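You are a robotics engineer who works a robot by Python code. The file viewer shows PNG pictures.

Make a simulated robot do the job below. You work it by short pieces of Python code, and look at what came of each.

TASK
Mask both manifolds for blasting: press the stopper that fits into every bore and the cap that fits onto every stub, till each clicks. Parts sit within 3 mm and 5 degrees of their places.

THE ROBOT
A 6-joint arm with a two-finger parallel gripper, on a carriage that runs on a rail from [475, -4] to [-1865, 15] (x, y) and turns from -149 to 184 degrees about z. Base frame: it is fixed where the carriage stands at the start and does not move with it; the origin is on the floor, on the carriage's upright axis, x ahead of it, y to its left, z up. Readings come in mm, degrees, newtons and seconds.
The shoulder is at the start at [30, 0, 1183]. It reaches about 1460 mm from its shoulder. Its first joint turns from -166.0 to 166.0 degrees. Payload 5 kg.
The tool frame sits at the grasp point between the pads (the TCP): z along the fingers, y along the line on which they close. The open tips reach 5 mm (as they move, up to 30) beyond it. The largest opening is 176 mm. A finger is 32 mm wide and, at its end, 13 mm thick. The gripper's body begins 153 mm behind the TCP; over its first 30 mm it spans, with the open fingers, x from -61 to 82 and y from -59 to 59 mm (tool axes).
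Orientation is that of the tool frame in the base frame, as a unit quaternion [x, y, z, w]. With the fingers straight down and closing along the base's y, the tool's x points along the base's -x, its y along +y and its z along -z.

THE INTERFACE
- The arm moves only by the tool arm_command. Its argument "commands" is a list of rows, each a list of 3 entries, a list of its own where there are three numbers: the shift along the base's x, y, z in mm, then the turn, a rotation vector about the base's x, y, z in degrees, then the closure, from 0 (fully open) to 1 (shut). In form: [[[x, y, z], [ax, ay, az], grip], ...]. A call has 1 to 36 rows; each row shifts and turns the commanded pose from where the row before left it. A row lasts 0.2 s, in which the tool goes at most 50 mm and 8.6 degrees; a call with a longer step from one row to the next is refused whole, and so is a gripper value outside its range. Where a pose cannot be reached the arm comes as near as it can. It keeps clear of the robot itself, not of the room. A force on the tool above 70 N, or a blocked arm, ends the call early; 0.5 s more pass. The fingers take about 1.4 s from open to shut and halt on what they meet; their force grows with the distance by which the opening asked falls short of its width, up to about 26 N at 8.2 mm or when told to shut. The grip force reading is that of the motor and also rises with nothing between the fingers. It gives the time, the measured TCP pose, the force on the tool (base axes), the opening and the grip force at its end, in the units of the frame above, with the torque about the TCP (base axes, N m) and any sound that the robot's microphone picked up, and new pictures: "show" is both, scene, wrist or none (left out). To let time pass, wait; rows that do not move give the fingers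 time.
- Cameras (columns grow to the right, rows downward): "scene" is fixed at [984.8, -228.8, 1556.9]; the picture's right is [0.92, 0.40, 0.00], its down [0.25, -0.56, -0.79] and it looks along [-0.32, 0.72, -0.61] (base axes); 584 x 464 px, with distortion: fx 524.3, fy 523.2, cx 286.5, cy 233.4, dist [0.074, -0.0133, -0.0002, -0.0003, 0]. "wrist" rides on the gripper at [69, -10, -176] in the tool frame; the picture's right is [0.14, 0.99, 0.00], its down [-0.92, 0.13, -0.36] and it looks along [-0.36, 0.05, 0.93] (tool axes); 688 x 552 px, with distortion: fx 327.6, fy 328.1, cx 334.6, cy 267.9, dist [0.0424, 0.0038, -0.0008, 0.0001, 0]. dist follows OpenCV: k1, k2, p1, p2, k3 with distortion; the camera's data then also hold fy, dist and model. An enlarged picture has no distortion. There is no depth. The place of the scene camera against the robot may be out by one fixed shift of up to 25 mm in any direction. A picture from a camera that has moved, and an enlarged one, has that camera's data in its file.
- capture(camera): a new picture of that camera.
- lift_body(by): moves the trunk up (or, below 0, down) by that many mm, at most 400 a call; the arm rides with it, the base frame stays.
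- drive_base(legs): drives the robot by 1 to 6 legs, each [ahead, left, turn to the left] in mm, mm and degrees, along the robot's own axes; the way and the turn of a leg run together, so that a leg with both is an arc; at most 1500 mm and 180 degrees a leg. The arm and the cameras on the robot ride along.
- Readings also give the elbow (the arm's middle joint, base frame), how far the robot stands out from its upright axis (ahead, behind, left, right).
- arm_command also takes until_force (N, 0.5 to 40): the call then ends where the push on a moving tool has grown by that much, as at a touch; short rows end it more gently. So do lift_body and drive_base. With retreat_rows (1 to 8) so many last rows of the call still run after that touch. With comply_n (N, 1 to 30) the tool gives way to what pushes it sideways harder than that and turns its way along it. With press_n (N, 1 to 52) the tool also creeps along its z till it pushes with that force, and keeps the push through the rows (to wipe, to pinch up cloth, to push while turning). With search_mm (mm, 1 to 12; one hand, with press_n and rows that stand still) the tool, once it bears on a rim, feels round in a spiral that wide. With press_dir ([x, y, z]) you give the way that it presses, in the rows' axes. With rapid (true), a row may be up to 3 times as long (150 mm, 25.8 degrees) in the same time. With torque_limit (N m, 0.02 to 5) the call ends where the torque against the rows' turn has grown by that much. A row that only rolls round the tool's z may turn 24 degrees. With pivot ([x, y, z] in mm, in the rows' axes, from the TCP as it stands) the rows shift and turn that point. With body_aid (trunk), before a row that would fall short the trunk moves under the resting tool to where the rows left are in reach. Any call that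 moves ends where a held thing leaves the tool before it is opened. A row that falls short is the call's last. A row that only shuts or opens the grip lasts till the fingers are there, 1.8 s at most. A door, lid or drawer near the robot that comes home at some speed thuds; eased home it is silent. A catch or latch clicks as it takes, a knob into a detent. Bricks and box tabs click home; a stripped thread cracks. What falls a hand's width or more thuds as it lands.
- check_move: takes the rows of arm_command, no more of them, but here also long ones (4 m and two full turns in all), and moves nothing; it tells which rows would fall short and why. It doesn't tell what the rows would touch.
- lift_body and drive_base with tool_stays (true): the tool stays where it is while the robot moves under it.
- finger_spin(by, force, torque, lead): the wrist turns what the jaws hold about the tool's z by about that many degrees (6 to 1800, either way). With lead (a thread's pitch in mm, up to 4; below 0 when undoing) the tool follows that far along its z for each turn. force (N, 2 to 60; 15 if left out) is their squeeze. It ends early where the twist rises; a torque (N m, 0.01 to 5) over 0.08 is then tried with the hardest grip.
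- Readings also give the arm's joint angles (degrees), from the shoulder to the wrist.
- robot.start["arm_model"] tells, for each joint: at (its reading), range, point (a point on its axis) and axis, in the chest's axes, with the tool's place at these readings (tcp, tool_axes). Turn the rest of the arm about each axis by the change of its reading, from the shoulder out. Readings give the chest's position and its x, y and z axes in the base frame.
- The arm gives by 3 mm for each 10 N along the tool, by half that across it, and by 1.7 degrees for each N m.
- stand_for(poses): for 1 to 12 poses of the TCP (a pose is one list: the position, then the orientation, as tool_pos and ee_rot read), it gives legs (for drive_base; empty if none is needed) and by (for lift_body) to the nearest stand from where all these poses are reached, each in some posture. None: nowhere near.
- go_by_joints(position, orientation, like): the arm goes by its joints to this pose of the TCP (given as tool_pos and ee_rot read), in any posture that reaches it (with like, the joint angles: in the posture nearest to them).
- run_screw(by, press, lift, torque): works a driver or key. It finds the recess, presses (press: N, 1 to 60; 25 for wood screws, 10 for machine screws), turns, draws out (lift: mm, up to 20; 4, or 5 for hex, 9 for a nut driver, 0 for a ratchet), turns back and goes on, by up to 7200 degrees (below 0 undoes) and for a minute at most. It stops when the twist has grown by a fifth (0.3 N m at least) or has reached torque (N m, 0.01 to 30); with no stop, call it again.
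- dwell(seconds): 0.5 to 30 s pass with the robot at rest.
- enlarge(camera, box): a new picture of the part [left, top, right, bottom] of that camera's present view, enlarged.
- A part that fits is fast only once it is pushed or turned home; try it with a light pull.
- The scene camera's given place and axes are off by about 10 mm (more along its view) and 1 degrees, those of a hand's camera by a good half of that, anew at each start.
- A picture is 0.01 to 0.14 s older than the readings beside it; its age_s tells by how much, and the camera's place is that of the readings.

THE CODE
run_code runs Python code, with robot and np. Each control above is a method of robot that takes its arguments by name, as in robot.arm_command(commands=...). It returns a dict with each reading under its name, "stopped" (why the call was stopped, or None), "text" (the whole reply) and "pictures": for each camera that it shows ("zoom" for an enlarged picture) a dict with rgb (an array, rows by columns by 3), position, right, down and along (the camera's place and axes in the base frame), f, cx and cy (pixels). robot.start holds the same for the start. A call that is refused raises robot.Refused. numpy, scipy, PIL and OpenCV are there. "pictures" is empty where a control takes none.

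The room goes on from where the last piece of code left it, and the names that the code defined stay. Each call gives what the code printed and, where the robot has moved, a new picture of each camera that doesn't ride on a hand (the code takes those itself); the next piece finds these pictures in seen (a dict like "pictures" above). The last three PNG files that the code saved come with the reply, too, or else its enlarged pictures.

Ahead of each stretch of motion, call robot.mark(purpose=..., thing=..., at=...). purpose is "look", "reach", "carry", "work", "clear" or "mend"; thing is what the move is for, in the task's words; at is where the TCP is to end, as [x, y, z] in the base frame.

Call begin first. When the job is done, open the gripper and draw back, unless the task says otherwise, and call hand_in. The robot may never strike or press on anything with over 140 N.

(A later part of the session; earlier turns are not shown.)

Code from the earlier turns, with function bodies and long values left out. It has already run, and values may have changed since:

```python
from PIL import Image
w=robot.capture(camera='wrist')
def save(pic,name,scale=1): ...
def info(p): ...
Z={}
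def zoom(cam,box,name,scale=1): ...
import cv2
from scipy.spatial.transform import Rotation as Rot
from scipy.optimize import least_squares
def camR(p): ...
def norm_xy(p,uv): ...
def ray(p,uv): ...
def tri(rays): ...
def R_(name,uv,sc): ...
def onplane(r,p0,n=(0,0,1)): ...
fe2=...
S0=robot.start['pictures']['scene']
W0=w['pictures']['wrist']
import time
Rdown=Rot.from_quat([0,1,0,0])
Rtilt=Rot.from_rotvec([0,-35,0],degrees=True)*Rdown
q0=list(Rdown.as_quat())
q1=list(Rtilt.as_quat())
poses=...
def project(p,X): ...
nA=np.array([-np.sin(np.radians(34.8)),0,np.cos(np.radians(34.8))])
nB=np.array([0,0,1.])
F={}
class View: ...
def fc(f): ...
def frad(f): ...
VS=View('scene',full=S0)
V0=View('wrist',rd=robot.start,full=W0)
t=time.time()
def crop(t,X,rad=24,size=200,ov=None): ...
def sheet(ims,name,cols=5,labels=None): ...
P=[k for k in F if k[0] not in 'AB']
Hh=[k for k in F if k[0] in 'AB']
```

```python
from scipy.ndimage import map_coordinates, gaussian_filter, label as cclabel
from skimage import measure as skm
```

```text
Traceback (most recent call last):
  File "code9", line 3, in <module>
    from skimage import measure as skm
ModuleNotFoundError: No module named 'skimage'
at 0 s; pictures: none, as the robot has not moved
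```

```python
from scipy.ndimage import map_coordinates, gaussian_filter
D={'rs':6.3,'hs':16.,'tf':2.5,'H':31.5,'ht':4.,'dr':1.5,'rfY':8.6,'rfR':10.5,'rfL':13.,'rpY':5.8,'rpR':7.8,'rpL':10.3,
   'rG':9.8,'rO':13.5,'hc':18.,'rsS':7.,'rsL':11.,'hst':12.,'rhS':6.4,'rhM':8.4,'rhL':10.9}
def prof(kind,D=D):
    if kind in 'YRL':
        rs,hs,tf,H=D['rs'],D['hs'],D['tf'],D['H'];rf=D['rf'+kind];rp=D['rp'+kind]
        return [[(0,rs-1),(1,rs),(hs,rs)],[(hs,rf-.4),(hs+.4,rf),(hs+tf-.4,rf),(hs+tf,rf-.4)],[(hs+tf,rp),(H-D['ht'],rp),(H,rp-D['dr'])]]
    if kind in 'GO':
        r=D['r'+kind];return [[(0,r-1),(1,r),(D['hc']-.4,r),(D['hc'],r-.4)]]
    if kind[0]=='s':
        r=D['r'+kind];return [[(0,r-.7),(.7,r),(D['hst'],r)]]
    return [[(0,D['r'+kind])]]
def basis(n):
    n=n/np.linalg.norm(n);a=np.cross([0,1,0],n);a/=np.linalg.norm(a);return a,np.cross(n,a),n
TH=np.linspace(0,2*np.pi,180,endpoint=False);U=np.c_[np.cos(TH),np.sin(TH)]
TC=np.linspace(0,2*np.pi,72,endpoint=False)
def parts2d(kind,pc,nc,D=D):
    # pc,nc in camera coords -> list of normalised point sets
    a,b,n=basis(nc) if abs(nc[1])<0.95 else (lambda n:(np.cross([1,0,0],n)/np.linalg.norm(np.cross([1,0,0],n)),np.cross(n,np.cross([1,0,0],n)/np.linalg.norm(np.cross([1,0,0],n))),n))(nc/np.linalg.norm(nc))
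    ring=np.outer(np.cos(TC),a)+np.outer(np.sin(TC),b);out=[]
    for part in prof(kind,D):
        X=np.vstack([pc-s*n+r*ring for s,r in part]);out.append(X[:,:2]/X[:,2:])
    return out
def sdist(parts,pts):
    pu=pts@U.T
    return np.min([(pu-(p@U.T).max(0)).max(1) for p in parts],0)
def outline(parts,N=120):
    P=[];Nn=[]
    for p in parts:
        h=cv2.convexHull((p*1000).astype(np.float32),clockwise=False).reshape(-1,2).astype(float)/1000
        h=np.vstack([h,h[:1]]);L=np.r_[0,np.cumsum(np.linalg.norm(np.diff(h,axis=0),axis=1))]
        s=np.linspace(0,L[-1],N,endpoint=False);q=np.c_[np.interp(s,L,h[:,0]),np.interp(s,L,h[:,1])]
        tg=np.roll(q,-1,0)-np.roll(q,1,0);nn=np.c_[tg[:,1],-tg[:,0]];nn/=np.linalg.norm(nn,axis=1)[:,None]
        if ((q-q.mean(0))*nn).sum()<0: nn=-nn
        keep=sdist(parts,q)>-L[-1]*0.002
        P.append(q[keep]);Nn.append(nn[keep])
    return np.vstack(P),np.vstack(Nn)
def colscore(rgb,kind):
    r,g,b=[rgb[...,i].astype(float) for i in range(3)]
    if kind=='Y': return (np.minimum(r,g*1.25)-b*2.0-np.maximum(r-1.42*g,0)*3)/(r+20)-0.3
    if kind=='R': return (r-np.maximum(g,b)*1.9)/(r+20)-0.02
    if kind=='L': return (b-r*1.45)/(b+15)
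    if kind=='G': return (g-np.maximum(r,b)*1.3)/(g+15)
    if kind=='O': return (r-g*1.45-b*0.6)/(r+20)
    if kind[0]=='s': return (r-b*1.4)/(r+15)
def edges(t,kind,pc,nc,srch=2.0,N=120):
    # returns normalised edge points near the model outline
    parts=parts2d(kind,pc,nc);q,nn=outline(parts,N)
    f=t['f'];c=np.array([t['cx'],t['cy']]);mm=f/pc[2]
    s=np.arange(-srch*mm-4,srch*mm+4.01,0.25);uv=(q*f+c)[:,None,:]+s[None,:,None]*nn[:,None,:]
    if 'sm' not in t: t['sm']=gaussian_filter(t['rgb'].astype(np.float32),(0.8,0.8,0))
    h,w_=t['rgb'].shape[:2]
    ok=(uv[...,0].min(1)>0)&(uv[...,0].max(1)<w_-1)&(uv[...,1].min(1)>0)&(uv[...,1].max(1)<h-1)
    I=np.stack([map_coordinates(t['sm'][...,i],[uv[...,1],uv[...,0]],order=1) for i in range(3)],-1)
    out=[];nrm=[]
    for i in np.where(ok)[0]:
        p=I[i]
        if kind[0]=='h':
            g=p.mean(1);bg=np.median(g[-10:]);dv=np.abs(g-bg)
            if np.ptp(g[-10:])>8: continue
            idx=np.where(dv>max(7,0.06*bg))[0]
            if len(idx)==0: continue
            j=idx[-1];lo=max(j-10,0);pk=dv[lo:j+1].max()
            if pk<10: continue
            j=np.where(dv>pk*0.5)[0][-1]
            if j>=len(s)-2: continue
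            x=s[j]+0.25*(dv[j]-pk*.5)/(dv[j]-dv[j+1]+1e-9)
        else:
            sc=colscore(p,kind);cr=np.where((sc[:-1]>0)&(sc[1:]<=0))[0]
            cr=[j for j in cr if 10<=j<len(s)-12 and (sc[j-8:j]>0).all() and (sc[j+2:j+10]<=0).all()]
            if not cr: continue
            j=min(cr,key=lambda j:abs(s[j]))
            a=p[j-10];b=p[j+11];dd=a-b
            if np.linalg.norm(dd)<14: continue
            al=(p[j-10:j+12]-b)@dd/(dd@dd);k=np.where((al[:-1]>=.5)&(al[1:]<.5))[0]
            if len(k)==0: continue
            k=k[np.argmin(abs(k-10))];x=s[j-10+k]+0.25*(al[k]-.5)/(al[k]-al[k+1])
        out.append(q[i]+x*nn[i]/f)
    return np.array(out).reshape(-1,2),len(q)
def fit1(t,kind,pc,nc,srchs=(2.5,1.2,0.8),free_depth=False):
    pc=pc.copy()
    for sr in srchs:
        pts,n0=edges(t,kind,pc,nc,sr)
        if len(pts)<15: return None
        def mk(x):
            p=pc+np.array([x[0],x[1],0])
            return p*(1+x[2]/pc[2]) if free_depth else p
        r=least_squares(lambda x:sdist(parts2d(kind,mk(x),nc),pts)*pc[2],np.zeros(3 if free_depth else 2),loss='soft_l1',f_scale=0.15,diff_step=None,x_scale=1.)
        pc=mk(r.x)
    return dict(pc=pc,nc=nc,pts=pts,frac=len(pts)/n0,rms=np.sqrt(np.mean(np.minimum(r.fun**2,1))),med=np.median(abs(r.fun)),kind=kind,t=t)
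def showfit(o,size=200,rad=22):
    t=o['t'];R=camR(t);X=t['position']+R@(o['pc']-o['nc']*{'h':0,'s':6,'G':9,'O':9}.get(o['kind'][0],16))
    q,_=outline(parts2d(o['kind'],o['pc'],o['nc']),200);c=np.array([t['cx'],t['cy']])
    return crop(t,X,rad,size,[(q*t['f']+c,(255,255,255)),(o['pts']*t['f']+c,(255,0,255))])
OBS={}
for vn,V in (('S',VS),('V0',V0)):
    for k,f in F.items():
        if vn=='V0' and k in('Y6','R5','L4','G2','G3','O1','O2'): continue
        t=V.tile(fc(f),frad(f));R=camR(t)
        o=fit1(t,f['kind'],(f['pos']-t['position'])@R,f['n']@R)
        if o: OBS[vn,k]=o
        print(vn,k,None if o is None else (round(o['frac'],2),round(o['rms'],2),round(o['med'],2)),end=' | ')
ks=[k for k in OBS if k[1][0] not in 'AB']
sheet([showfit(OBS[k]) for k in ks],'c1.png',7,ks)
ks=[k for k in OBS if k[1][0] in 'AB']
sheet([showfit(OBS[k],170,16) for k in ks],'c2.png',8,ks)
```

```text
S A0 (1.0, np.float64(0.17), np.float64(0.03)) | S A1 (0.99, np.float64(0.22), np.float64(0.18)) | S A2 (1.0, np.float64(0.25), np.float64(0.06)) | S A3 (1.0, np.float64(0.23), np.float64(0.03)) | S A4 (1.0, np.float64(0.16), np.float64(0.07)) | S A5 (1.0, np.float64(0.15), np.float64(0.02)) | S A6 (1.0, np.float64(0.26), np.float64(0.03)) | S A7 (0.65, np.float64(0.4), np.float64(0.22)) | S B0 (1.0, np.float64(0.33), np.float64(0.08)) | S B1 (1.0, np.float64(0.36), np.float64(0.11)) | S B2 (0.97, np.float64(0.36), np.float64(0.34)) | S B3 (1.0, np.float64(0.34), np.float64(0.09)) | S B4 (1.0, np.float64(0.4), np.float64(0.14)) | S B5 (1.0, np.float64(0.36), np.float64(0.09)) | S B6 (1.0, np.float64(0.36), np.float64(0.13)) | S B7 (1.0, np.float64(0.24), np.float64(0.21)) | S B8 (1.0, np.float64(0.42), np.float64(0.08)) | S B9 (1.0, np.float64(0.38), np.float64(0.14)) | S B10 (0.97, np.float64(0.56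), np.float64(0.35)) | S B11 (1.0, np.float64(0.41), np.float64(0.15)) | S Y1 (1.0, np.float64(0.58), np.float64(0.39)) | S Y2 (0.95, np.float64(0.57), np.float64(0.36)) | S Y3 (1.0, np.float64(0.59), np.float64(0.3)) | S Y4 (1.0, np.float64(0.59), np.float64(0.32)) | S Y5 (0.91, np.float64(0.52), np.float64(0.34)) | S Y6 (0.99, np.float64(0.61), np.float64(0.33)) | S R1 (0.92, np.float64(0.46), np.float64(0.31)) | S R2 (0.86, np.float64(0.4), np.float64(0.26)) | S R3 (0.97, np.float64(0.52), np.float64(0.35)) | S R4 (0.97, np.float64(0.52), np.float64(0.35)) | S R5 (0.78, np.float64(0.42), np.float64(0.26)) | S L1 (0.87, np.float64(0.43), np.float64(0.29)) | S L2 (0.85, np.float64(0.43), np.float64(0.28)) | S L3 (0.84, np.float64(0.44), np.float64(0.31)) | S L4 (0.88, np.float64(0.46), np.float64(0.3)) | S G1 (0.97, np.float64(0.14), np.float64(0.11)) | S G2 (1.0, np.float64(0.29), np.float64(0.11)) | S G3 (1.0, np.float64(0.23), np.float64(0.22)) | S O1 (1.0, np.float64(0.33), np.float64(0.19)) | S O2 (0.97, np.float64(0.19), np.float64(0.13)) | V0 A0 (1.0, np.float64(0.03), np.float64(0.02)) | V0 A1 (1.0, np.float64(0.18), np.float64(0.06)) | V0 A2 (1.0, np.float64(0.06), np.float64(0.06)) | V0 A3 (1.0, np.float64(0.08), np.float64(0.02)) | V0 A4 (1.0, np.float64(0.04), np.float64(0.02)) | V0 A5 (1.0, np.float64(0.07), np.float64(0.06)) | V0 A6 (1.0, np.float64(0.02), np.float64(0.01)) | V0 A7 (0.72, np.float64(0.46), np.float64(0.21)) | V0 B0 (1.0, np.float64(0.39), np.float64(0.06)) | V0 B1 (1.0, np.float64(0.34), np.float64(0.06)) | V0 B2 (0.91, np.float64(0.31), np.float64(0.22)) | V0 B3 (1.0, np.float64(0.41), np.float64(0.04)) | V0 B4 (1.0, np.float64(0.33), np.float64(0.06)) | V0 B5 (1.0, np.float64(0.4), np.float64(0.08)) | V0 B6 (1.0, np.float64(0.32), np.float64(0.06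)) | V0 B7 (1.0, np.float64(0.26), np.float64(0.22)) | V0 B8 (0.99, np.float64(0.4), np.float64(0.07)) | V0 B9 (0.99, np.float64(0.35), np.float64(0.07)) | V0 B10 (0.91, np.float64(0.63), np.float64(0.58)) | V0 B11 (1.0, np.float64(0.38), np.float64(0.07)) | V0 Y1 (1.0, np.float64(0.3), np.float64(0.21)) | V0 Y2 (1.0, np.float64(0.5), np.float64(0.4)) | V0 Y3 (0.99, np.float64(0.51), np.float64(0.4)) | V0 Y4 (0.99, np.float64(0.53), np.float64(0.39)) | V0 Y5 (0.95, np.float64(0.52), np.float64(0.41)) | V0 R1 (1.0, np.float64(0.34), np.float64(0.24)) | V0 R2 (1.0, np.float64(0.35), np.float64(0.26)) | V0 R3 (1.0, np.float64(0.53), np.float64(0.4)) | V0 R4 (1.0, np.float64(0.52), np.float64(0.38)) | V0 L1 (0.97, np.float64(0.53), np.float64(0.36)) | V0 L2 (0.89, np.float64(0.46), np.float64(0.33)) | V0 L3 (0.85, np.float64(0.47), np.float64(0.36)) | V0 G1 (0.97, np.float64(0.24), np.float64(0.21)) |
at 0 s; pictures: c1.png, c2.png
```

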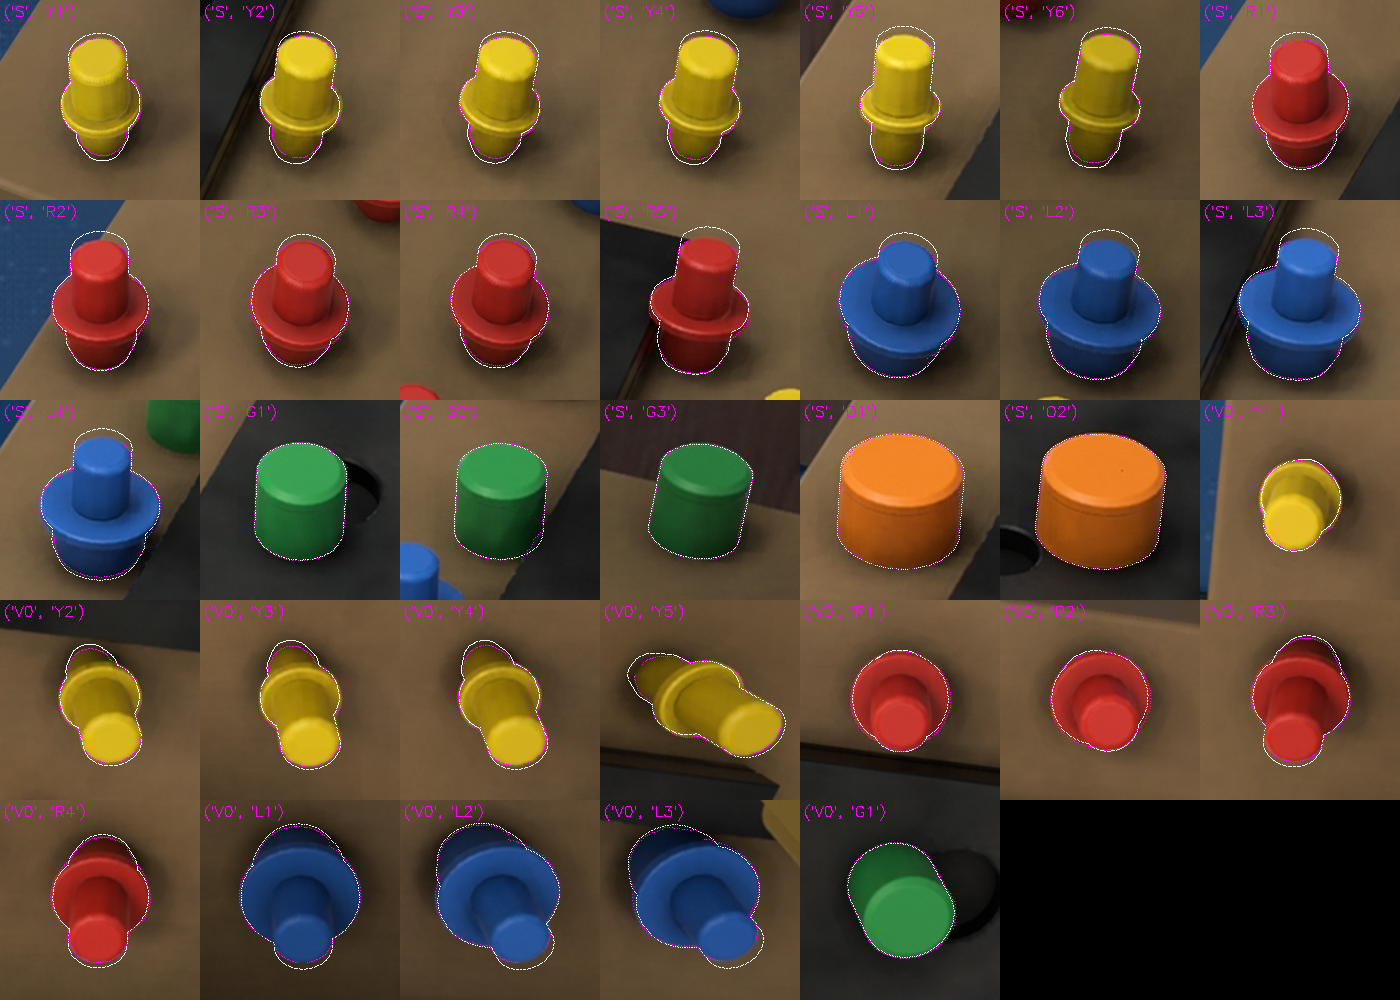

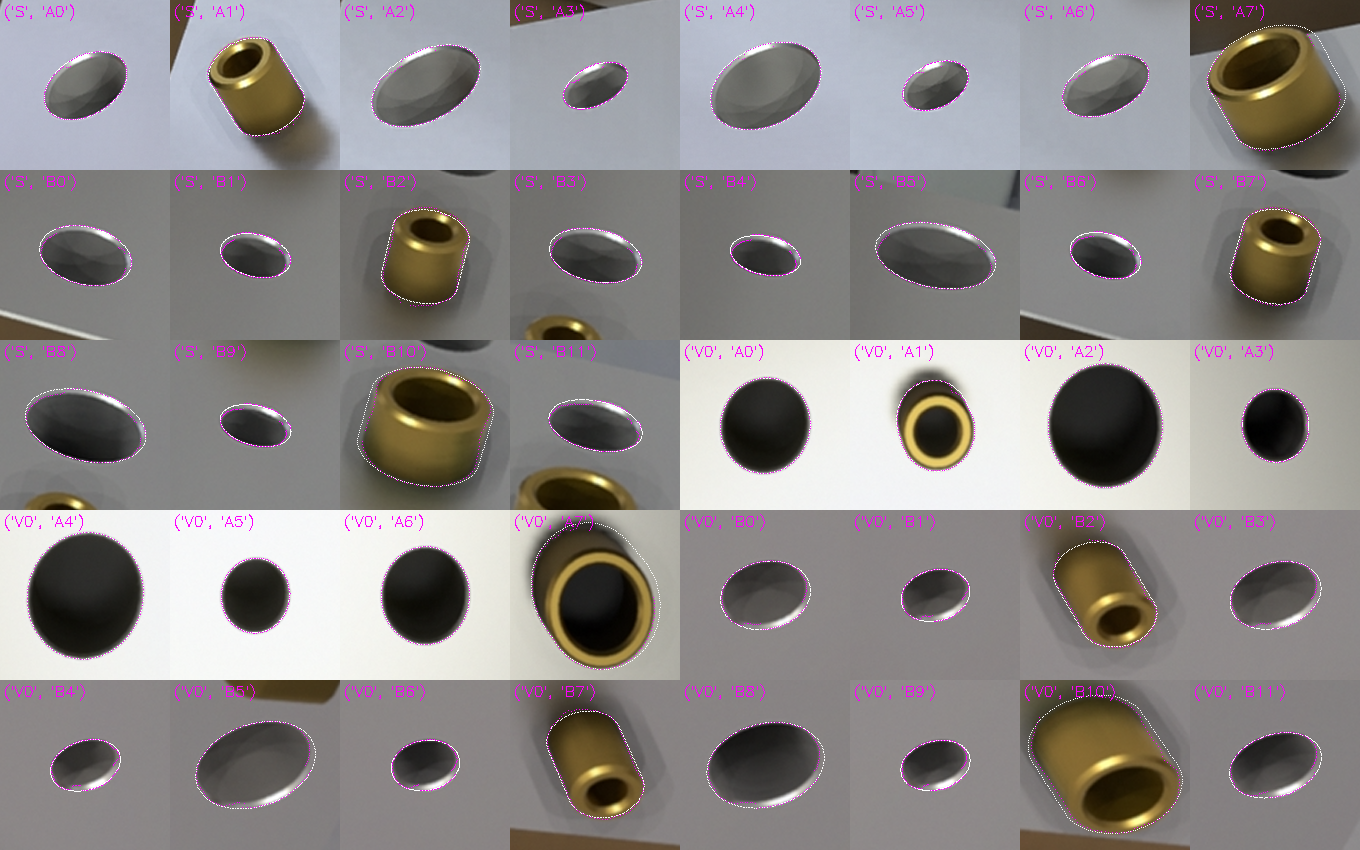

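```python
def fitdims(keys,names):
    obs=[OBS[k] for k in keys]
    def res(x):
        Dn=dict(D);Dn.update(zip(names,x[:len(names)]));out=[]
        for i,o in enumerate(obs):
            pc=o['pc']+np.r_[x[len(names)+2*i:len(names)+2*i+2],0]
            out.append(sdist(parts2d(o['kind'],pc,o['nc'],Dn),o['pts'])*pc[2])
        return np.concatenate(out)
    from scipy.sparse import lil_matrix
    n=sum(len(o['pts']) for o in obs);J=lil_matrix((n,len(names)+2*len(obs)),dtype=int);j=0
    for i,o in enumerate(obs):
        m=len(o['pts']);J[j:j+m,:len(names)]=1;J[j:j+m,len(names)+2*i:len(names)+2*i+2]=1;j+=m
    r=least_squares(res,np.r_[[D[n] for n in names],np.zeros(2*len(obs))],jac_sparsity=J,loss='soft_l1',f_scale=0.1,max_nfev=25)
    D.update(zip(names,map(float,r.x[:len(names)])))
    for i,o in enumerate(obs): o['pc']=o['pc']+np.r_[r.x[len(names)+2*i:len(names)+2*i+2],0]
    print({n:round(D[n],2) for n in names},np.median(abs(r.fun)))
t0=time.time()
D.update(hs=14.,H=28.5,rsL=10.3,rsS=6.8)
for it in range(2):
    for k,o in list(OBS.items()):
        o2=fit1(o['t'],o['kind'],o['pc'],o['nc'],(1.5,0.8))
        if o2: OBS[k]=o2
    fitdims([k for k in OBS if k[1][0] in 'YRL'],['rs','hs','tf','H','ht','dr','rfY','rfR','rfL','rpY','rpR','rpL'])
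    fitdims([k for k in OBS if k[1][0] in 'GO'],['rG','rO','hc'])
    fitdims([k for k in OBS if OBS[k]['kind'][0]=='s'],['rsS','rsL','hst'])
    fitdims([k for k in OBS if OBS[k]['kind'][0]=='h'],['rhS','rhM','rhL'])
    print(time.time()-t0)
ks=[k for k in OBS if k[1] in ('Y1','Y5','R5','R3','L3','L4','G3','O2')]
sheet([showfit(OBS[k],300,20) for k in ks],'c1.png',4,ks)
```

```text
{'rs': 6.32, 'hs': 14.29, 'tf': 2.58, 'H': 28.2, 'ht': 2.59, 'dr': 1.02, 'rfY': 8.85, 'rfR': 10.82, 'rfL': 13.21, 'rpY': 5.37, 'rpR': 7.38, 'rpL': 9.8} 0.06220499682846972
{'rG': 9.83, 'rO': 13.19, 'hc': 18.41} 0.08572924564303747
{'rsS': 6.73, 'rsL': 10.19, 'hst': 13.09} 0.08493053271112518
{'rhS': 6.39, 'rhM': 8.37, 'rhL': 10.82} 0.05710960651327976
14.326076984405518
{'rs': 6.32, 'hs': 14.29, 'tf': 2.54, 'H': 28.2, 'ht': 2.8, 'dr': 1.09, 'rfY': 8.85, 'rfR': 10.82, 'rfL': 13.2, 'rpY': 5.44, 'rpR': 7.45, 'rpL': 9.87} 0.062279341474992145
{'rG': 9.84, 'rO': 13.19, 'hc': 18.4} 0.0861279055249939
{'rsS': 6.73, 'rsL': 10.19, 'hst': 13.1} 0.08694488354614618
{'rhS': 6.39, 'rhM': 8.37, 'rhL': 10.82} 0.05783639825129462
29.88621687889099
at 0 s; pictures: c1.png
```

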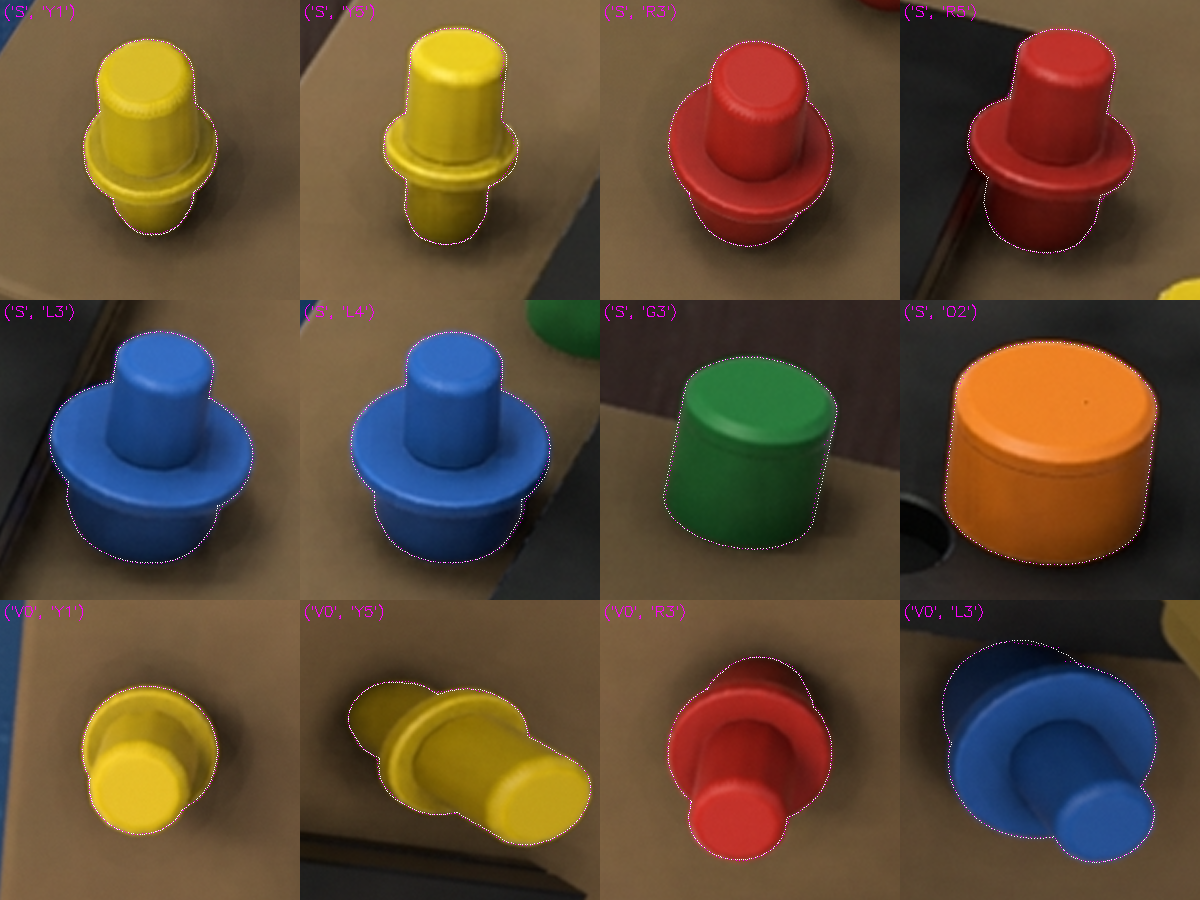

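```python
robot.mark(purpose='reach',thing='stoppers and manifolds on the bench',at=[932,272,1186])
r=robot.drive_base(legs=[[308,-2.5,0]])
print(r['text'])
V1=View('wrist',rd=r)
print(info(V1.full))
save(V1.full,'w1.png',1.4)
```

```text
time: 2.3
tool_pos: [930.5, 266.4, 1185.9]
ee_rot: [0.005, 1.0, 0.0, -0.001]
wrist_force: [-0.6, -0.3, 0.3]
torque: [-0.03, 0.0, -0.01]
grip_width: 176.0
gripper_force: 0.0
joint angles: [-24.8, 19.7, 0.0, 109.3, 0.0, 51.1, 24.8]
elbow: [575.1, 102.5, 1781.8]
trunk travel left (down, up): [-150.0, 200.0]
robot x, y, heading: [302.3, -2.5, -0.7]
stands out: [694.0, 2399.0, 395.0, 247.0]
chest position: [302.9, -2.2, 1184.3]
chest axes: [[0.9999, -0.0108, -0.0001], [0.0108, 0.9999, 0.0], [0.0001, 0.0, 1.0]]
{'position': array([ 861.9,  257.1, 1362.1]), 'right': array([-0.13,  0.99,  0.  ]), 'down': array([0.93, 0.12, 0.36]), 'along': array([ 0.36,  0.05, -0.93]), 'f': 327.6, 'cx': 334.6, 'cy': 267.9, 'fy': 328.1, 'dist': array([ 0.04,  0.  , -0.  ,  0.  ,  0.  ]), 'model': 'radial', 'age_s': 0.095}
at 2 s; pictures: scene, w1.png
```

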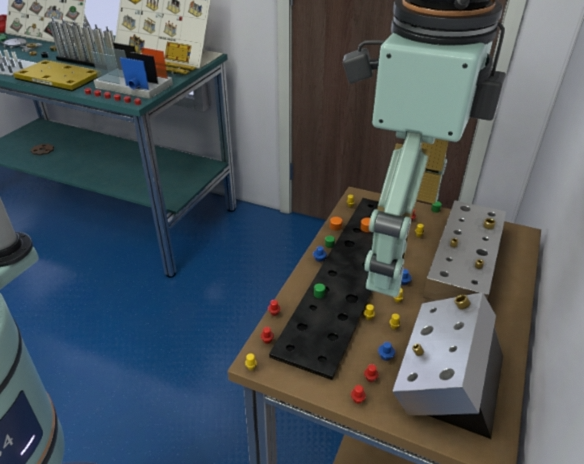

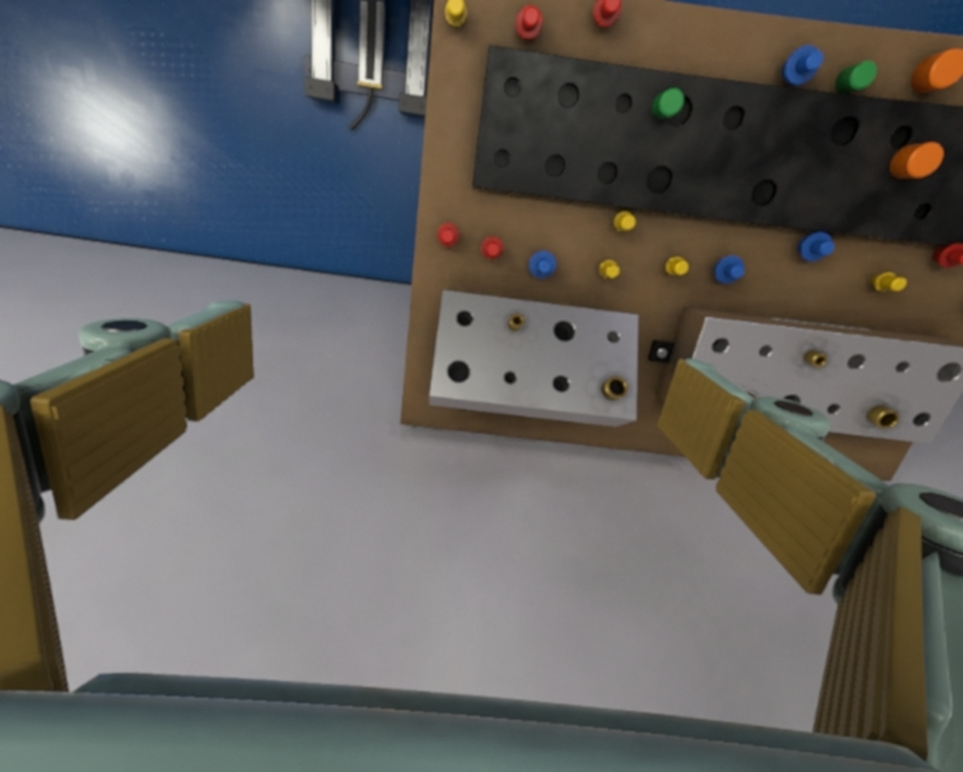

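```python
VIEWS={'S':VS,'V0':V0,'V1':V1}
CAL={'he':np.zeros(6),'S':np.zeros(6)};VN={}
def pose(vn,cal=None,vnz=None):
    cal=cal or CAL;V=VIEWS[vn];R=camR(V.full);p=np.array(V.full['position'],float)
    x=cal['S'] if V.cam=='scene' else cal['he']
    p=p+R@x[:3];R=R@Rot.from_rotvec(np.radians(x[3:])).as_matrix()
    e=(vnz if vnz is not None else VN).get(vn)
    if e is not None: p=p+e[:3];R=Rot.from_rotvec(np.radians(e[3:])).as_matrix()@R
    return p,R
def observe(vn,keys,srchs=(3,1.2,0.7),minfrac=0.6,quiet=False):
    V=VIEWS[vn];p,R=pose(vn);Rn=camR(V.full);got=[]
    for k in keys:
        f=F[k];cc=(fc(f)-p)@R
        if cc[2]<30: continue
        t=V.tile(V.full['position']+Rn@cc,frad(f))
        if t is None: continue
        o=fit1(t,f['kind'],(f['pos']-p)@R,f['n']@R,srchs)
        if o and o['frac']>=minfrac and o['med']<0.2: OBS[vn,k]=o;got.append(k)
        elif not quiet: print('miss',k,None if o is None else (round(o['frac'],2),round(o['med'],2)))
    return got
def refit(keys):
    for k in keys:
        o=OBS[k];o2=fit1(o['t'],o['kind'],o['pc'],o['nc'],(0.8,))
        if o2: OBS[k]=o2
g=observe('V1',[k for k in F if k not in('Y5','G3','B6','B7','B8')],(6,2.5,1.0,0.7))
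sheet([showfit(OBS['V1',k],170,20) for k in g],'c1.png',8,g)
```

```text
at 2 s; pictures: c1.png
```

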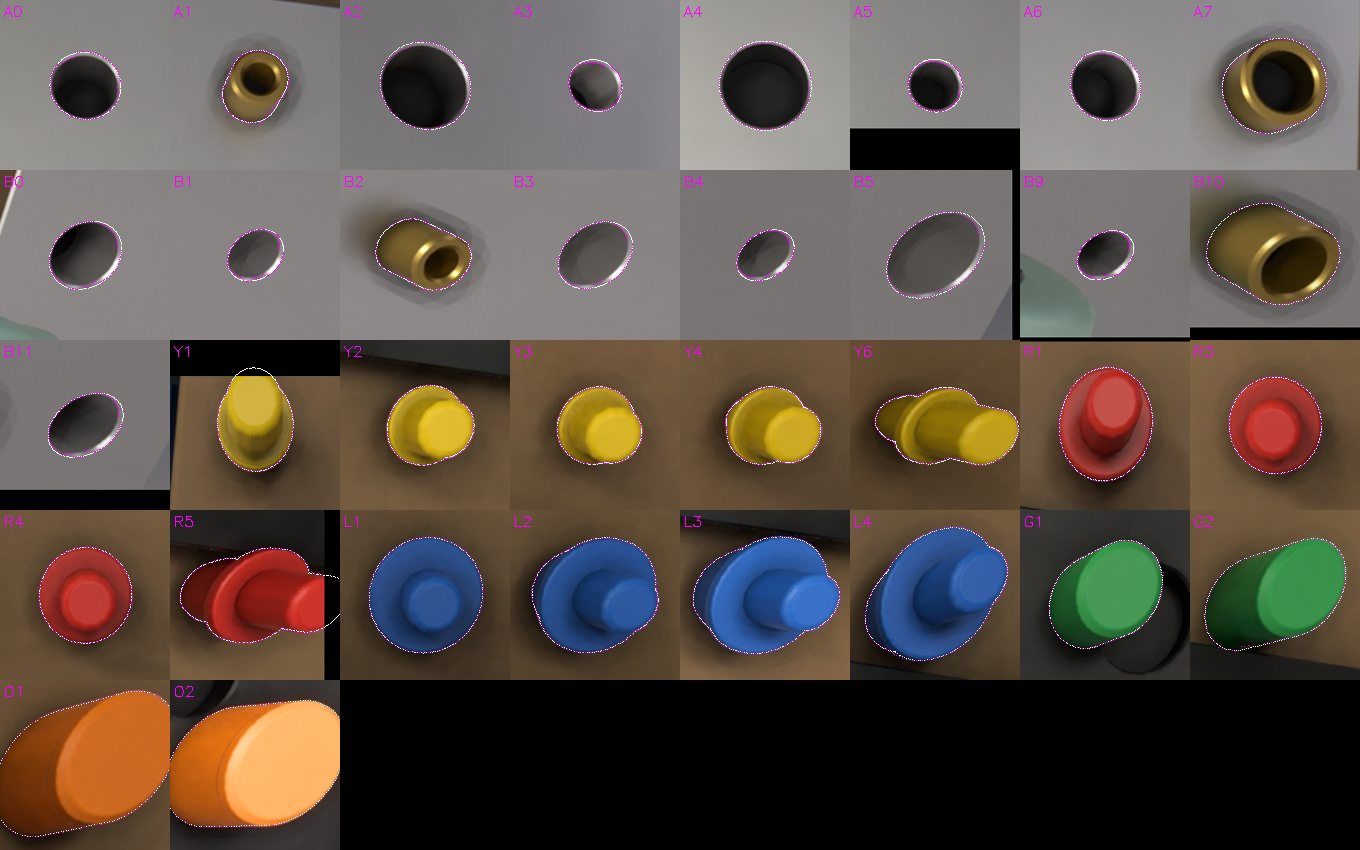

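```python
from scipy.sparse import lil_matrix
SIGV={'V0':(2.,0.3)}
def BA(verbose=True,sigv=(0.25,0.04)):
    keys=list(OBS);fk=list(F);vs=[v for v in VIEWS if VIEWS[v].cam=='wrist' and any(k[0]==v for k in keys)]
    x0=np.r_[CAL['he'],CAL['S'],np.concatenate([VN.get(v,np.zeros(6)) for v in vs]),np.concatenate([F[k]['pos'] for k in fk])]
    iv={v:12+6*i for i,v in enumerate(vs)};o0=12+6*len(vs);fi={k:i for i,k in enumerate(fk)}
    meas=np.array([OBS[k]['pc'][:2]/OBS[k]['pc'][2] for k in keys]);idx=np.array([fi[k[1]] for k in keys])
    byv={v:np.array([i for i,k in enumerate(keys) if k[0]==v]) for v in set(k[0] for k in keys)}
    sg=np.array([0.15 if OBS[k]['kind'][0]=='s' else 0.1 for k in keys])
    st=[fi[k] for k in fk if k[0] in 'YRL'];ct=[fi[k] for k in('G2','G3','O1')];cy=[fi[k] for k in('G1','O2')]
    hb=[fi[k] for k in fk if k[0]=='B' and F[k]['kind'][0]=='h'];sb=[fi[k] for k in fk if k[0]=='B' and F[k]['kind'][0]=='s']
    def res(x):
        cal={'he':x[:6],'S':x[6:12]};vn={v:x[iv[v]:iv[v]+6] for v in vs};X=x[o0:].reshape(-1,3);e=np.zeros((len(keys),2))
        for v,ii in byv.items():
            p,R=pose(v,cal,vn);c=(X[idx[ii]]-p)@R;e[ii]=(c[:,:2]/c[:,2:]-meas[ii])*c[:,2:]
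        zt=X[st,2].mean()
        out=[(e/sg[:,None]).ravel(),x[:3]/4,x[3:6]/0.6,x[6:9]/20,x[9:12]/1.]
        for v in vs:
            a,b=SIGV.get(v,sigv);out+=[vn[v][:3]/a,vn[v][3:]/b]
        out+=[(X[st,2]-zt)/0.15,(X[ct,2]-(zt-D['H']+D['hc']))/0.4,(X[cy,2]-X[cy,2].mean())/.2,(X[hb,2]-X[hb,2].mean())/0.1,(X[sb,2]-X[hb,2].mean()-D['hst'])/0.3]
        return np.concatenate(out)
    r=least_squares(res,x0,loss='soft_l1',f_scale=2.5,max_nfev=30);x=r.x
    CAL['he']=x[:6];CAL['S']=x[6:12]
    for v in vs: VN[v]=x[iv[v]:iv[v]+6]
    for k in fk: F[k]['pos']=x[o0:].reshape(-1,3)[fi[k]].copy()
    ha=np.array([F[k]['pos'] for k in fk if k[0]=='A' and F[k]['kind'][0]=='h']);n=np.linalg.svd(ha-ha.mean(0))[2][2];n*=np.sign(n[2])
    for k in fk:
        if k[0]=='A': F[k]['n']=n
    e=r.fun[:2*len(keys)].reshape(-1,2)*sg[:,None]
    if verbose:
        C=np.linalg.inv(r.jac.T@r.jac);sd=np.sqrt(np.diag(C))
        print('he',x[:6],'sd',sd[:6]);print('S',x[6:12],'sd',sd[6:12])
        for v in vs: print(v,VN[v],'rms',np.sqrt((e[byv[v]]**2).mean()).round(3),len(byv[v]))
        print('S rms',np.sqrt((e[byv['S']]**2).mean()),'nA',np.round(n,4).tolist(),np.degrees(np.arccos(n[2])),'worst',[(keys[i],e[i].round(2).tolist()) for i in np.argsort(-np.abs(e).max(1))[:4]])
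BA()
for k in F: print(k,F[k]['kind'],F[k]['pos'])
```

```text
he [-1.2  -7.93 -2.35 -0.5   0.25  0.25] sd [3.97 5.55 4.08 0.07 0.13 0.29]
S [ 5.71  0.81 -7.81  0.1  -0.33  0.11] sd [5.84 4.2  5.47 0.03 0.25 0.19]
V0 [ 1.88 -0.98 -0.76 -0.06 -0.02  0.01] rms 0.041 33
V1 [-0.05  0.01  0.01  0.   -0.   -0.  ] rms 0.046 34
S rms 0.040647596134101203 nA [-0.5727, 0.0036, 0.8197] 34.94171912618191 worst [(('S', 'R4'), [-0.13, 0.01]), (('V1', 'A1'), [0.01, 0.12]), (('S', 'R3'), [-0.11, 0.02]), (('V0', 'R3'), [0.03, 0.11])]
A0 hM [962.51 267.76 941.77]
A1 sS [955.42 315.33 952.38]
A2 hL [963.   363.01 941.67]
A3 hS [963.28 410.64 941.67]
A4 hL [1004.88  267.55  971.4 ]
A5 hS [1005.14  315.22  971.26]
A6 hM [1005.31  362.84  971.29]
A7 sL [998.1  410.46 981.98]
B0 hM [962.88 520.34 929.7 ]
B1 hS [963.06 564.95 929.71]
B2 sS [963.11 609.45 942.58]
B3 hM [963.44 654.28 929.69]
B4 hS [963.7  698.95 929.65]
B5 hL [963.85 743.52 929.7 ]
B6 hS [1014.51  520.1   929.71]
B7 sS [1014.55  564.56  942.7 ]
B8 hL [1014.93  609.39  929.7 ]
B9 hS [1015.11  654.01  929.67]
B10 sL [1015.14  698.55  942.51]
B11 hM [1015.49  743.29  929.66]
Y1 Y [722.16 231.06 908.77]
Y2 Y [861.96 409.41 908.84]
Y3 Y [907.49 405.95 908.85]
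Y4 Y [896.67 471.15 908.81]
Y5 Y [722.35 726.02 908.84]
Y6 Y [888.99 677.98 908.8 ]
R1 R [721.49 291.61 908.79]
R2 R [705.82 353.37 908.83]
R3 R [894.45 243.1  908.7 ]
R4 R [901.28 287.48 908.71]
R5 R [859.25 726.59 908.74]
L1 L [911.14 339.87 908.82]
L2 L [894.32 524.83 908.83]
L3 L [864.16 598.5  908.81]
L4 L [725.5  524.75 908.81]
G1 G [764.96 419.7  909.53]
G2 G [728.84 574.23 898.76]
G3 G [902.52 786.27 899.  ]
O1 O [719.22 638.69 898.81]
O2 O [785.7  646.74 909.52]
at 2 s; pictures: none, as the robot has not moved
```

```python
zoom('wrist',[90,205,225,313],'padL',1.5)
zoom('wrist',[440,245,575,353],'padR',1.5)
zoom('scene',[340,205,460,300],'padS',1.7)
```

```text
padL (548, 688, 3) 1674.1 1232.8 318.5
padR (548, 688, 3) 1675.3 -524.5 116.1
padS (462, 584, 3) 2549.1 -256.5 138.2
at 2 s; pictures: padL.png, padR.png, padS.png
```

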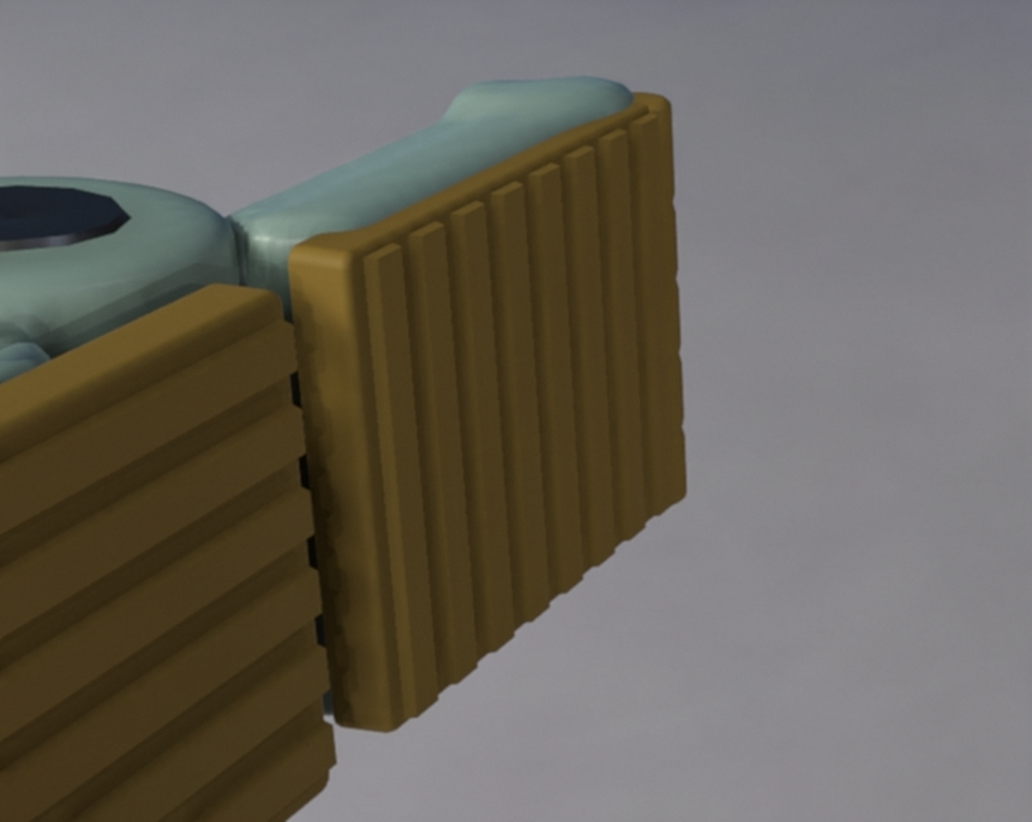

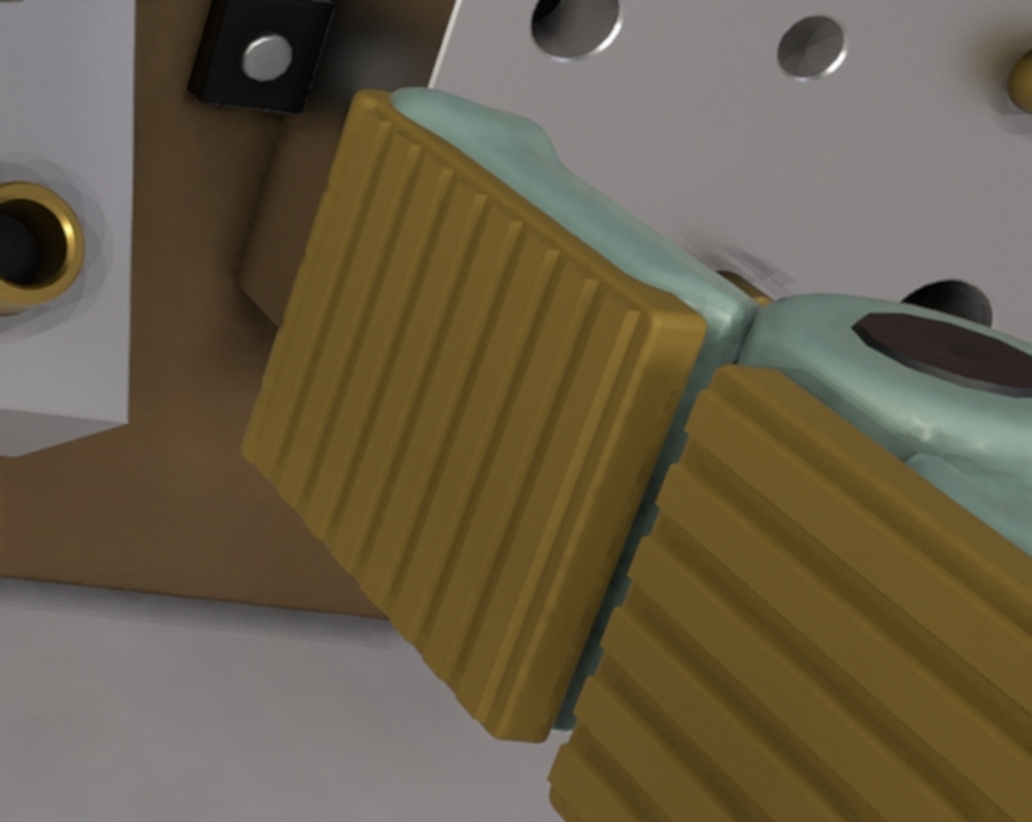

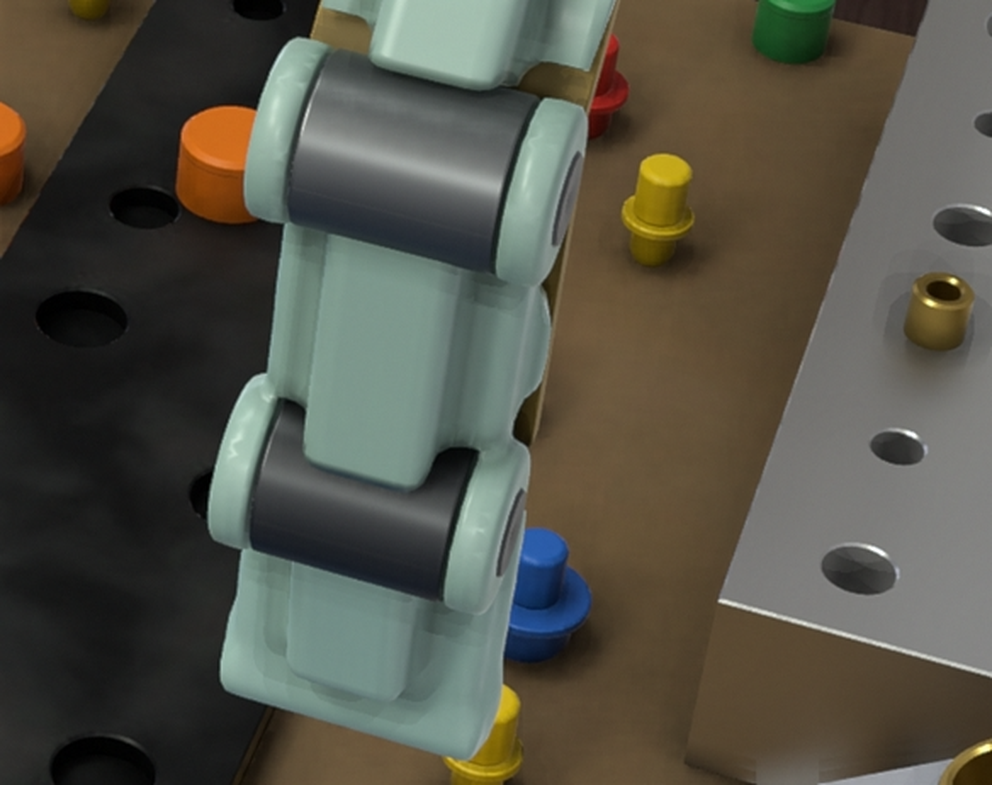

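```python
Rt0=np.array(robot.start['arm_model']['tool_axes']).T
u_,s_,vt_=np.linalg.svd(Rt0);Rt0=u_@vt_
Rtc=Rt0.T@camR(W0); ptc=Rt0.T@(W0['position']-np.array(robot.start['tool_pos']))
print(ptc,Rtc)
def toolpose(V):
    R=camR(V.full)@Rtc.T; return np.array(V.rd['tool_pos']),R
p1,R1=toolpose(V1);print(R1.T@(V1.full['position']-p1),np.round(Rot.from_matrix(R1).as_quat(),4).tolist())
def camtool(he=None):
    he=CAL['he'] if he is None else he
    return ptc+Rtc@he[:3],Rtc@Rot.from_rotvec(np.radians(he[3:])).as_matrix()
def nz(name,uv,sc): return norm_xy(Z[name],(np.array(uv)+.5)/sc-.5)[0]
PADS=[('padL',(672,96),1,-1,0),('padL',(687,498),-1,-1,0),('padL',(355,255),1,-1,1),('padL',(392,733),-1,-1,1),('padR',(356,90),1,1,0),('padR',(241,456),-1,1,0),('padR',(650,317),1,1,1),('padR',(499,742),-1,1,1)]
def res(x,full=False):
    he=np.r_[x[:3],CAL['he'][3:]+(x[5:8] if full else 0)];pc,Rc=camtool(he);out=[]
    for n,uv,sx,sy,b in PADS:
        c=(np.array([sx*x[3],sy*88.3,5-b*x[4]])-pc)@Rc;out+=list((c[:2]/c[2]-nz(n,uv,1.5))*c[2])
    return np.array(out)
r_=least_squares(res,[0,0,0,16,35]);print(r_.x,r_.fun,camtool(np.r_[r_.x[:3],CAL['he'][3:]])[0])
r_=least_squares(res,[0,0,0,16,35,0,0,0],args=(True,));print(r_.x,r_.fun)
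# tour
import random
fitk={'hS':'Y','hM':'R','hL':'L','sS':'G','sL':'O'}
T=[k for k in F if k[0] in 'AB'];Pn={c:[k for k in F if k[0]==c] for c in 'YRLGO'}
def cost(tour):
    cur=np.array([930,266.]);c=0
    for p,t in tour:
        a=F[p]['pos'][:2];b=F[t]['pos'][:2]-(np.array([20,0]) if t[0]=='A' else 0)
        c+=np.linalg.norm(a-cur)+np.linalg.norm(b-a);cur=b
    return c
best=None
for rep in range(6):
    random.seed(rep);pool={c:v[:] for c,v in Pn.items()};tour=[(pool[fitk[F[t]['kind']]].pop(),t) for t in T];c=cost(tour)
    for it in range(15000):
        Tm=40*(1-it/15000)+.1;n=tour[:];i,j=random.sample(range(20),2);m=random.random()
        if m<.3:n[i],n[j]=n[j],n[i]
        elif m<.6:n.insert(j,n.pop(i))
        elif n[i][0][0]==n[j][0][0]: n[i],n[j]=(n[j][0],n[i][1]),(n[i][0],n[j][1])
        else: continue
        c2=cost(n)
        if c2<c or random.random()<np.exp((c-c2)/Tm):tour,c=n,c2
    if best is None or c<best[0]:best=(c,tour)
print(best)
```

```text
[  69.22   -8.91 -176.49] [[ 0.14 -0.92 -0.36]
 [ 0.99  0.13  0.05]
 [-0.   -0.36  0.93]]
[  68.97  -10.16 -176.01] [0.0051, 1.0, -0.0004, -0.0013]
[-0.74  0.2  -0.19 15.8  41.72] [-0.27 -0.3  -0.3  -0.74  0.16  0.11  0.46  0.4   0.38  0.1   0.21 -0.36  0.14  0.28 -0.77  0.5 ] [  69.     -9.63 -176.74]
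[-0.27  4.52 -0.71 15.69 42.44  1.34 -0.09  0.17] [ 0.07  0.27 -0.18 -0.3   0.06 -0.16  0.04  0.23 -0.1   0.18  0.2  -0.19  0.16 -0.29 -0.26  0.26]
(np.float64(7169.665701776059), [('R4', 'A6'), ('R2', 'B3'), ('O1', 'A7'), ('Y3', 'A3'), ('G1', 'A1'), ('L1', 'A4'), ('R3', 'A0'), ('Y1', 'A5'), ('R1', 'B0'), ('Y4', 'B1'), ('L4', 'A2'), ('Y2', 'B6'), ('L2', 'B8'), ('L3', 'B5'), ('Y5', 'B4'), ('Y6', 'B9'), ('O2', 'B10'), ('R5', 'B11'), ('G3', 'B2'), ('G2', 'B7')])
at 2 s; pictures: none, as the robot has not moved
```

```python
TOUR=best[1]
ptc=np.array([69.05,-9.7,-176.2])
def mkrows(p0,R0,wps,grip,vmax=42.,wmax=7.5,acc=18.,rnd=25.,vend=None):
    """wps: list of (pos,R or None). smooth path with rounded corners; grip: value or function of path share"""
    P=[np.array(p0,float)]+[np.array(w[0],float) for w in wps];Rs=[R0]
    for w in wps: Rs.append(Rs[-1] if w[1] is None else w[1])
    k=vmax/wmax
    Q=np.array([np.r_[p,Rot.from_matrix(R@R0.T).as_rotvec(degrees=True)*k] for p,R in zip(P,Rs)])
    pts=[Q[0]]
    for i in range(1,len(Q)-1):
        a,b,c=Q[i-1:i+2];la=np.linalg.norm(b-a);lc=np.linalg.norm(c-b)
        ra=min(rnd,la*.5);rc=min(rnd*1.5,lc*.5);s=b+(a-b)*ra/la;e=b+(c-b)*rc/lc
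        for t in np.linspace(0,1,12): pts.append((1-t)**2*s+2*t*(1-t)*b+t*t*e)
    pts.append(Q[-1]);pts=np.array(pts);dq=np.diff(pts,axis=0)
    L=np.r_[0,np.cumsum(np.maximum(np.linalg.norm(dq[:,:3],axis=1),np.linalg.norm(dq[:,3:],axis=1))+1e-9)]
    for n in range(1,37):
        i=np.arange(n)+.5;v=np.minimum(np.minimum(i,n-i)*acc+2,vmax)
        if v.sum()>=L[-1]:break
    s=np.r_[0,np.cumsum(v)]/v.sum()*L[-1]
    q=np.array([np.interp(s,L,pts[:,j]) for j in range(6)]).T;rows=[]
    for j in range(n):
        dr=(Rot.from_rotvec(q[j+1,3:]/k,degrees=True)*Rot.from_rotvec(q[j,3:]/k,degrees=True).inv()).as_rotvec(degrees=True)
        g=grip(s[j+1]/L[-1]) if callable(grip) else grip
        rows.append([[round(float(x),3) for x in q[j+1,:3]-q[j,:3]],[round(float(x),4) for x in dr],float(g)])
    return rows
def brief(r):
    t=r['text'].split('\n');skip=('joint angles','elbow','trunk travel','robot x','stands out','chest ')
    print(' | '.join(l for l in t if not l.startswith(skip)))
RD=Rdown.as_matrix()
GO=0.84
tgt=np.r_[F['R4']['pos'][:2],909+25+30]
rows=mkrows(p1,R1,[(tgt+[0,0,50],RD),(tgt,RD)],GO)
print(rows);print(robot.check_move(commands=rows)['text'])
robot.mark(purpose='reach',thing='red stopper',at=[901,287,927])
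r=robot.arm_command(commands=rows);brief(r)
CMDp,CMDR=tgt.copy(),RD.copy()
V=VIEWS['V2']=View('wrist',rd=r);save(V.full,'w1.png',1.4)
p_,R_t=toolpose(V);print(R_t.T@(V.full['position']-p_),Rot.from_matrix(R_t@RD.T).as_rotvec(degrees=True))
```

```text
[[[-1.664, 1.2, -9.787], [0.0028, -0.0086, 0.0335], 0.84], [[-4.386, 3.165, -25.803], [0.0073, -0.0228, 0.0883], 0.84], [[-6.353, 4.583, -37.37], [0.0105, -0.033, 0.1279], 0.84], [[-6.353, 4.583, -37.37], [0.0105, -0.033, 0.1279], 0.84], [[-6.351, 4.582, -37.371], [0.0105, -0.033, 0.1279], 0.84], [[-3.891, 2.808, -37.839], [0.0065, -0.0202, 0.0783], 0.84], [[-0.224, 0.162, -26.36], [0.0004, -0.0012, 0.0045], 0.84], [[0.0, 0.0, -10.0], [0.0, 0.0, 0.0], 0.84]]
every row is in reach
time: 4.3 | tool_pos: [903.3, 287.8, 964.3] | ee_rot: [0.002, 1.0, -0.002, -0.001] | wrist_force: [0.7, 0.0, 1.6] | torque: [0.0, -0.03, 0.02] | grip_width: 28.3 | gripper_force: 0.0 | joints allow a turn about the tool's z of: [140.0, -200.0]
[  70.    -10.66 -175.91] [-0.29  0.11 -0.22]
at 4 s; pictures: scene, w1.png
```

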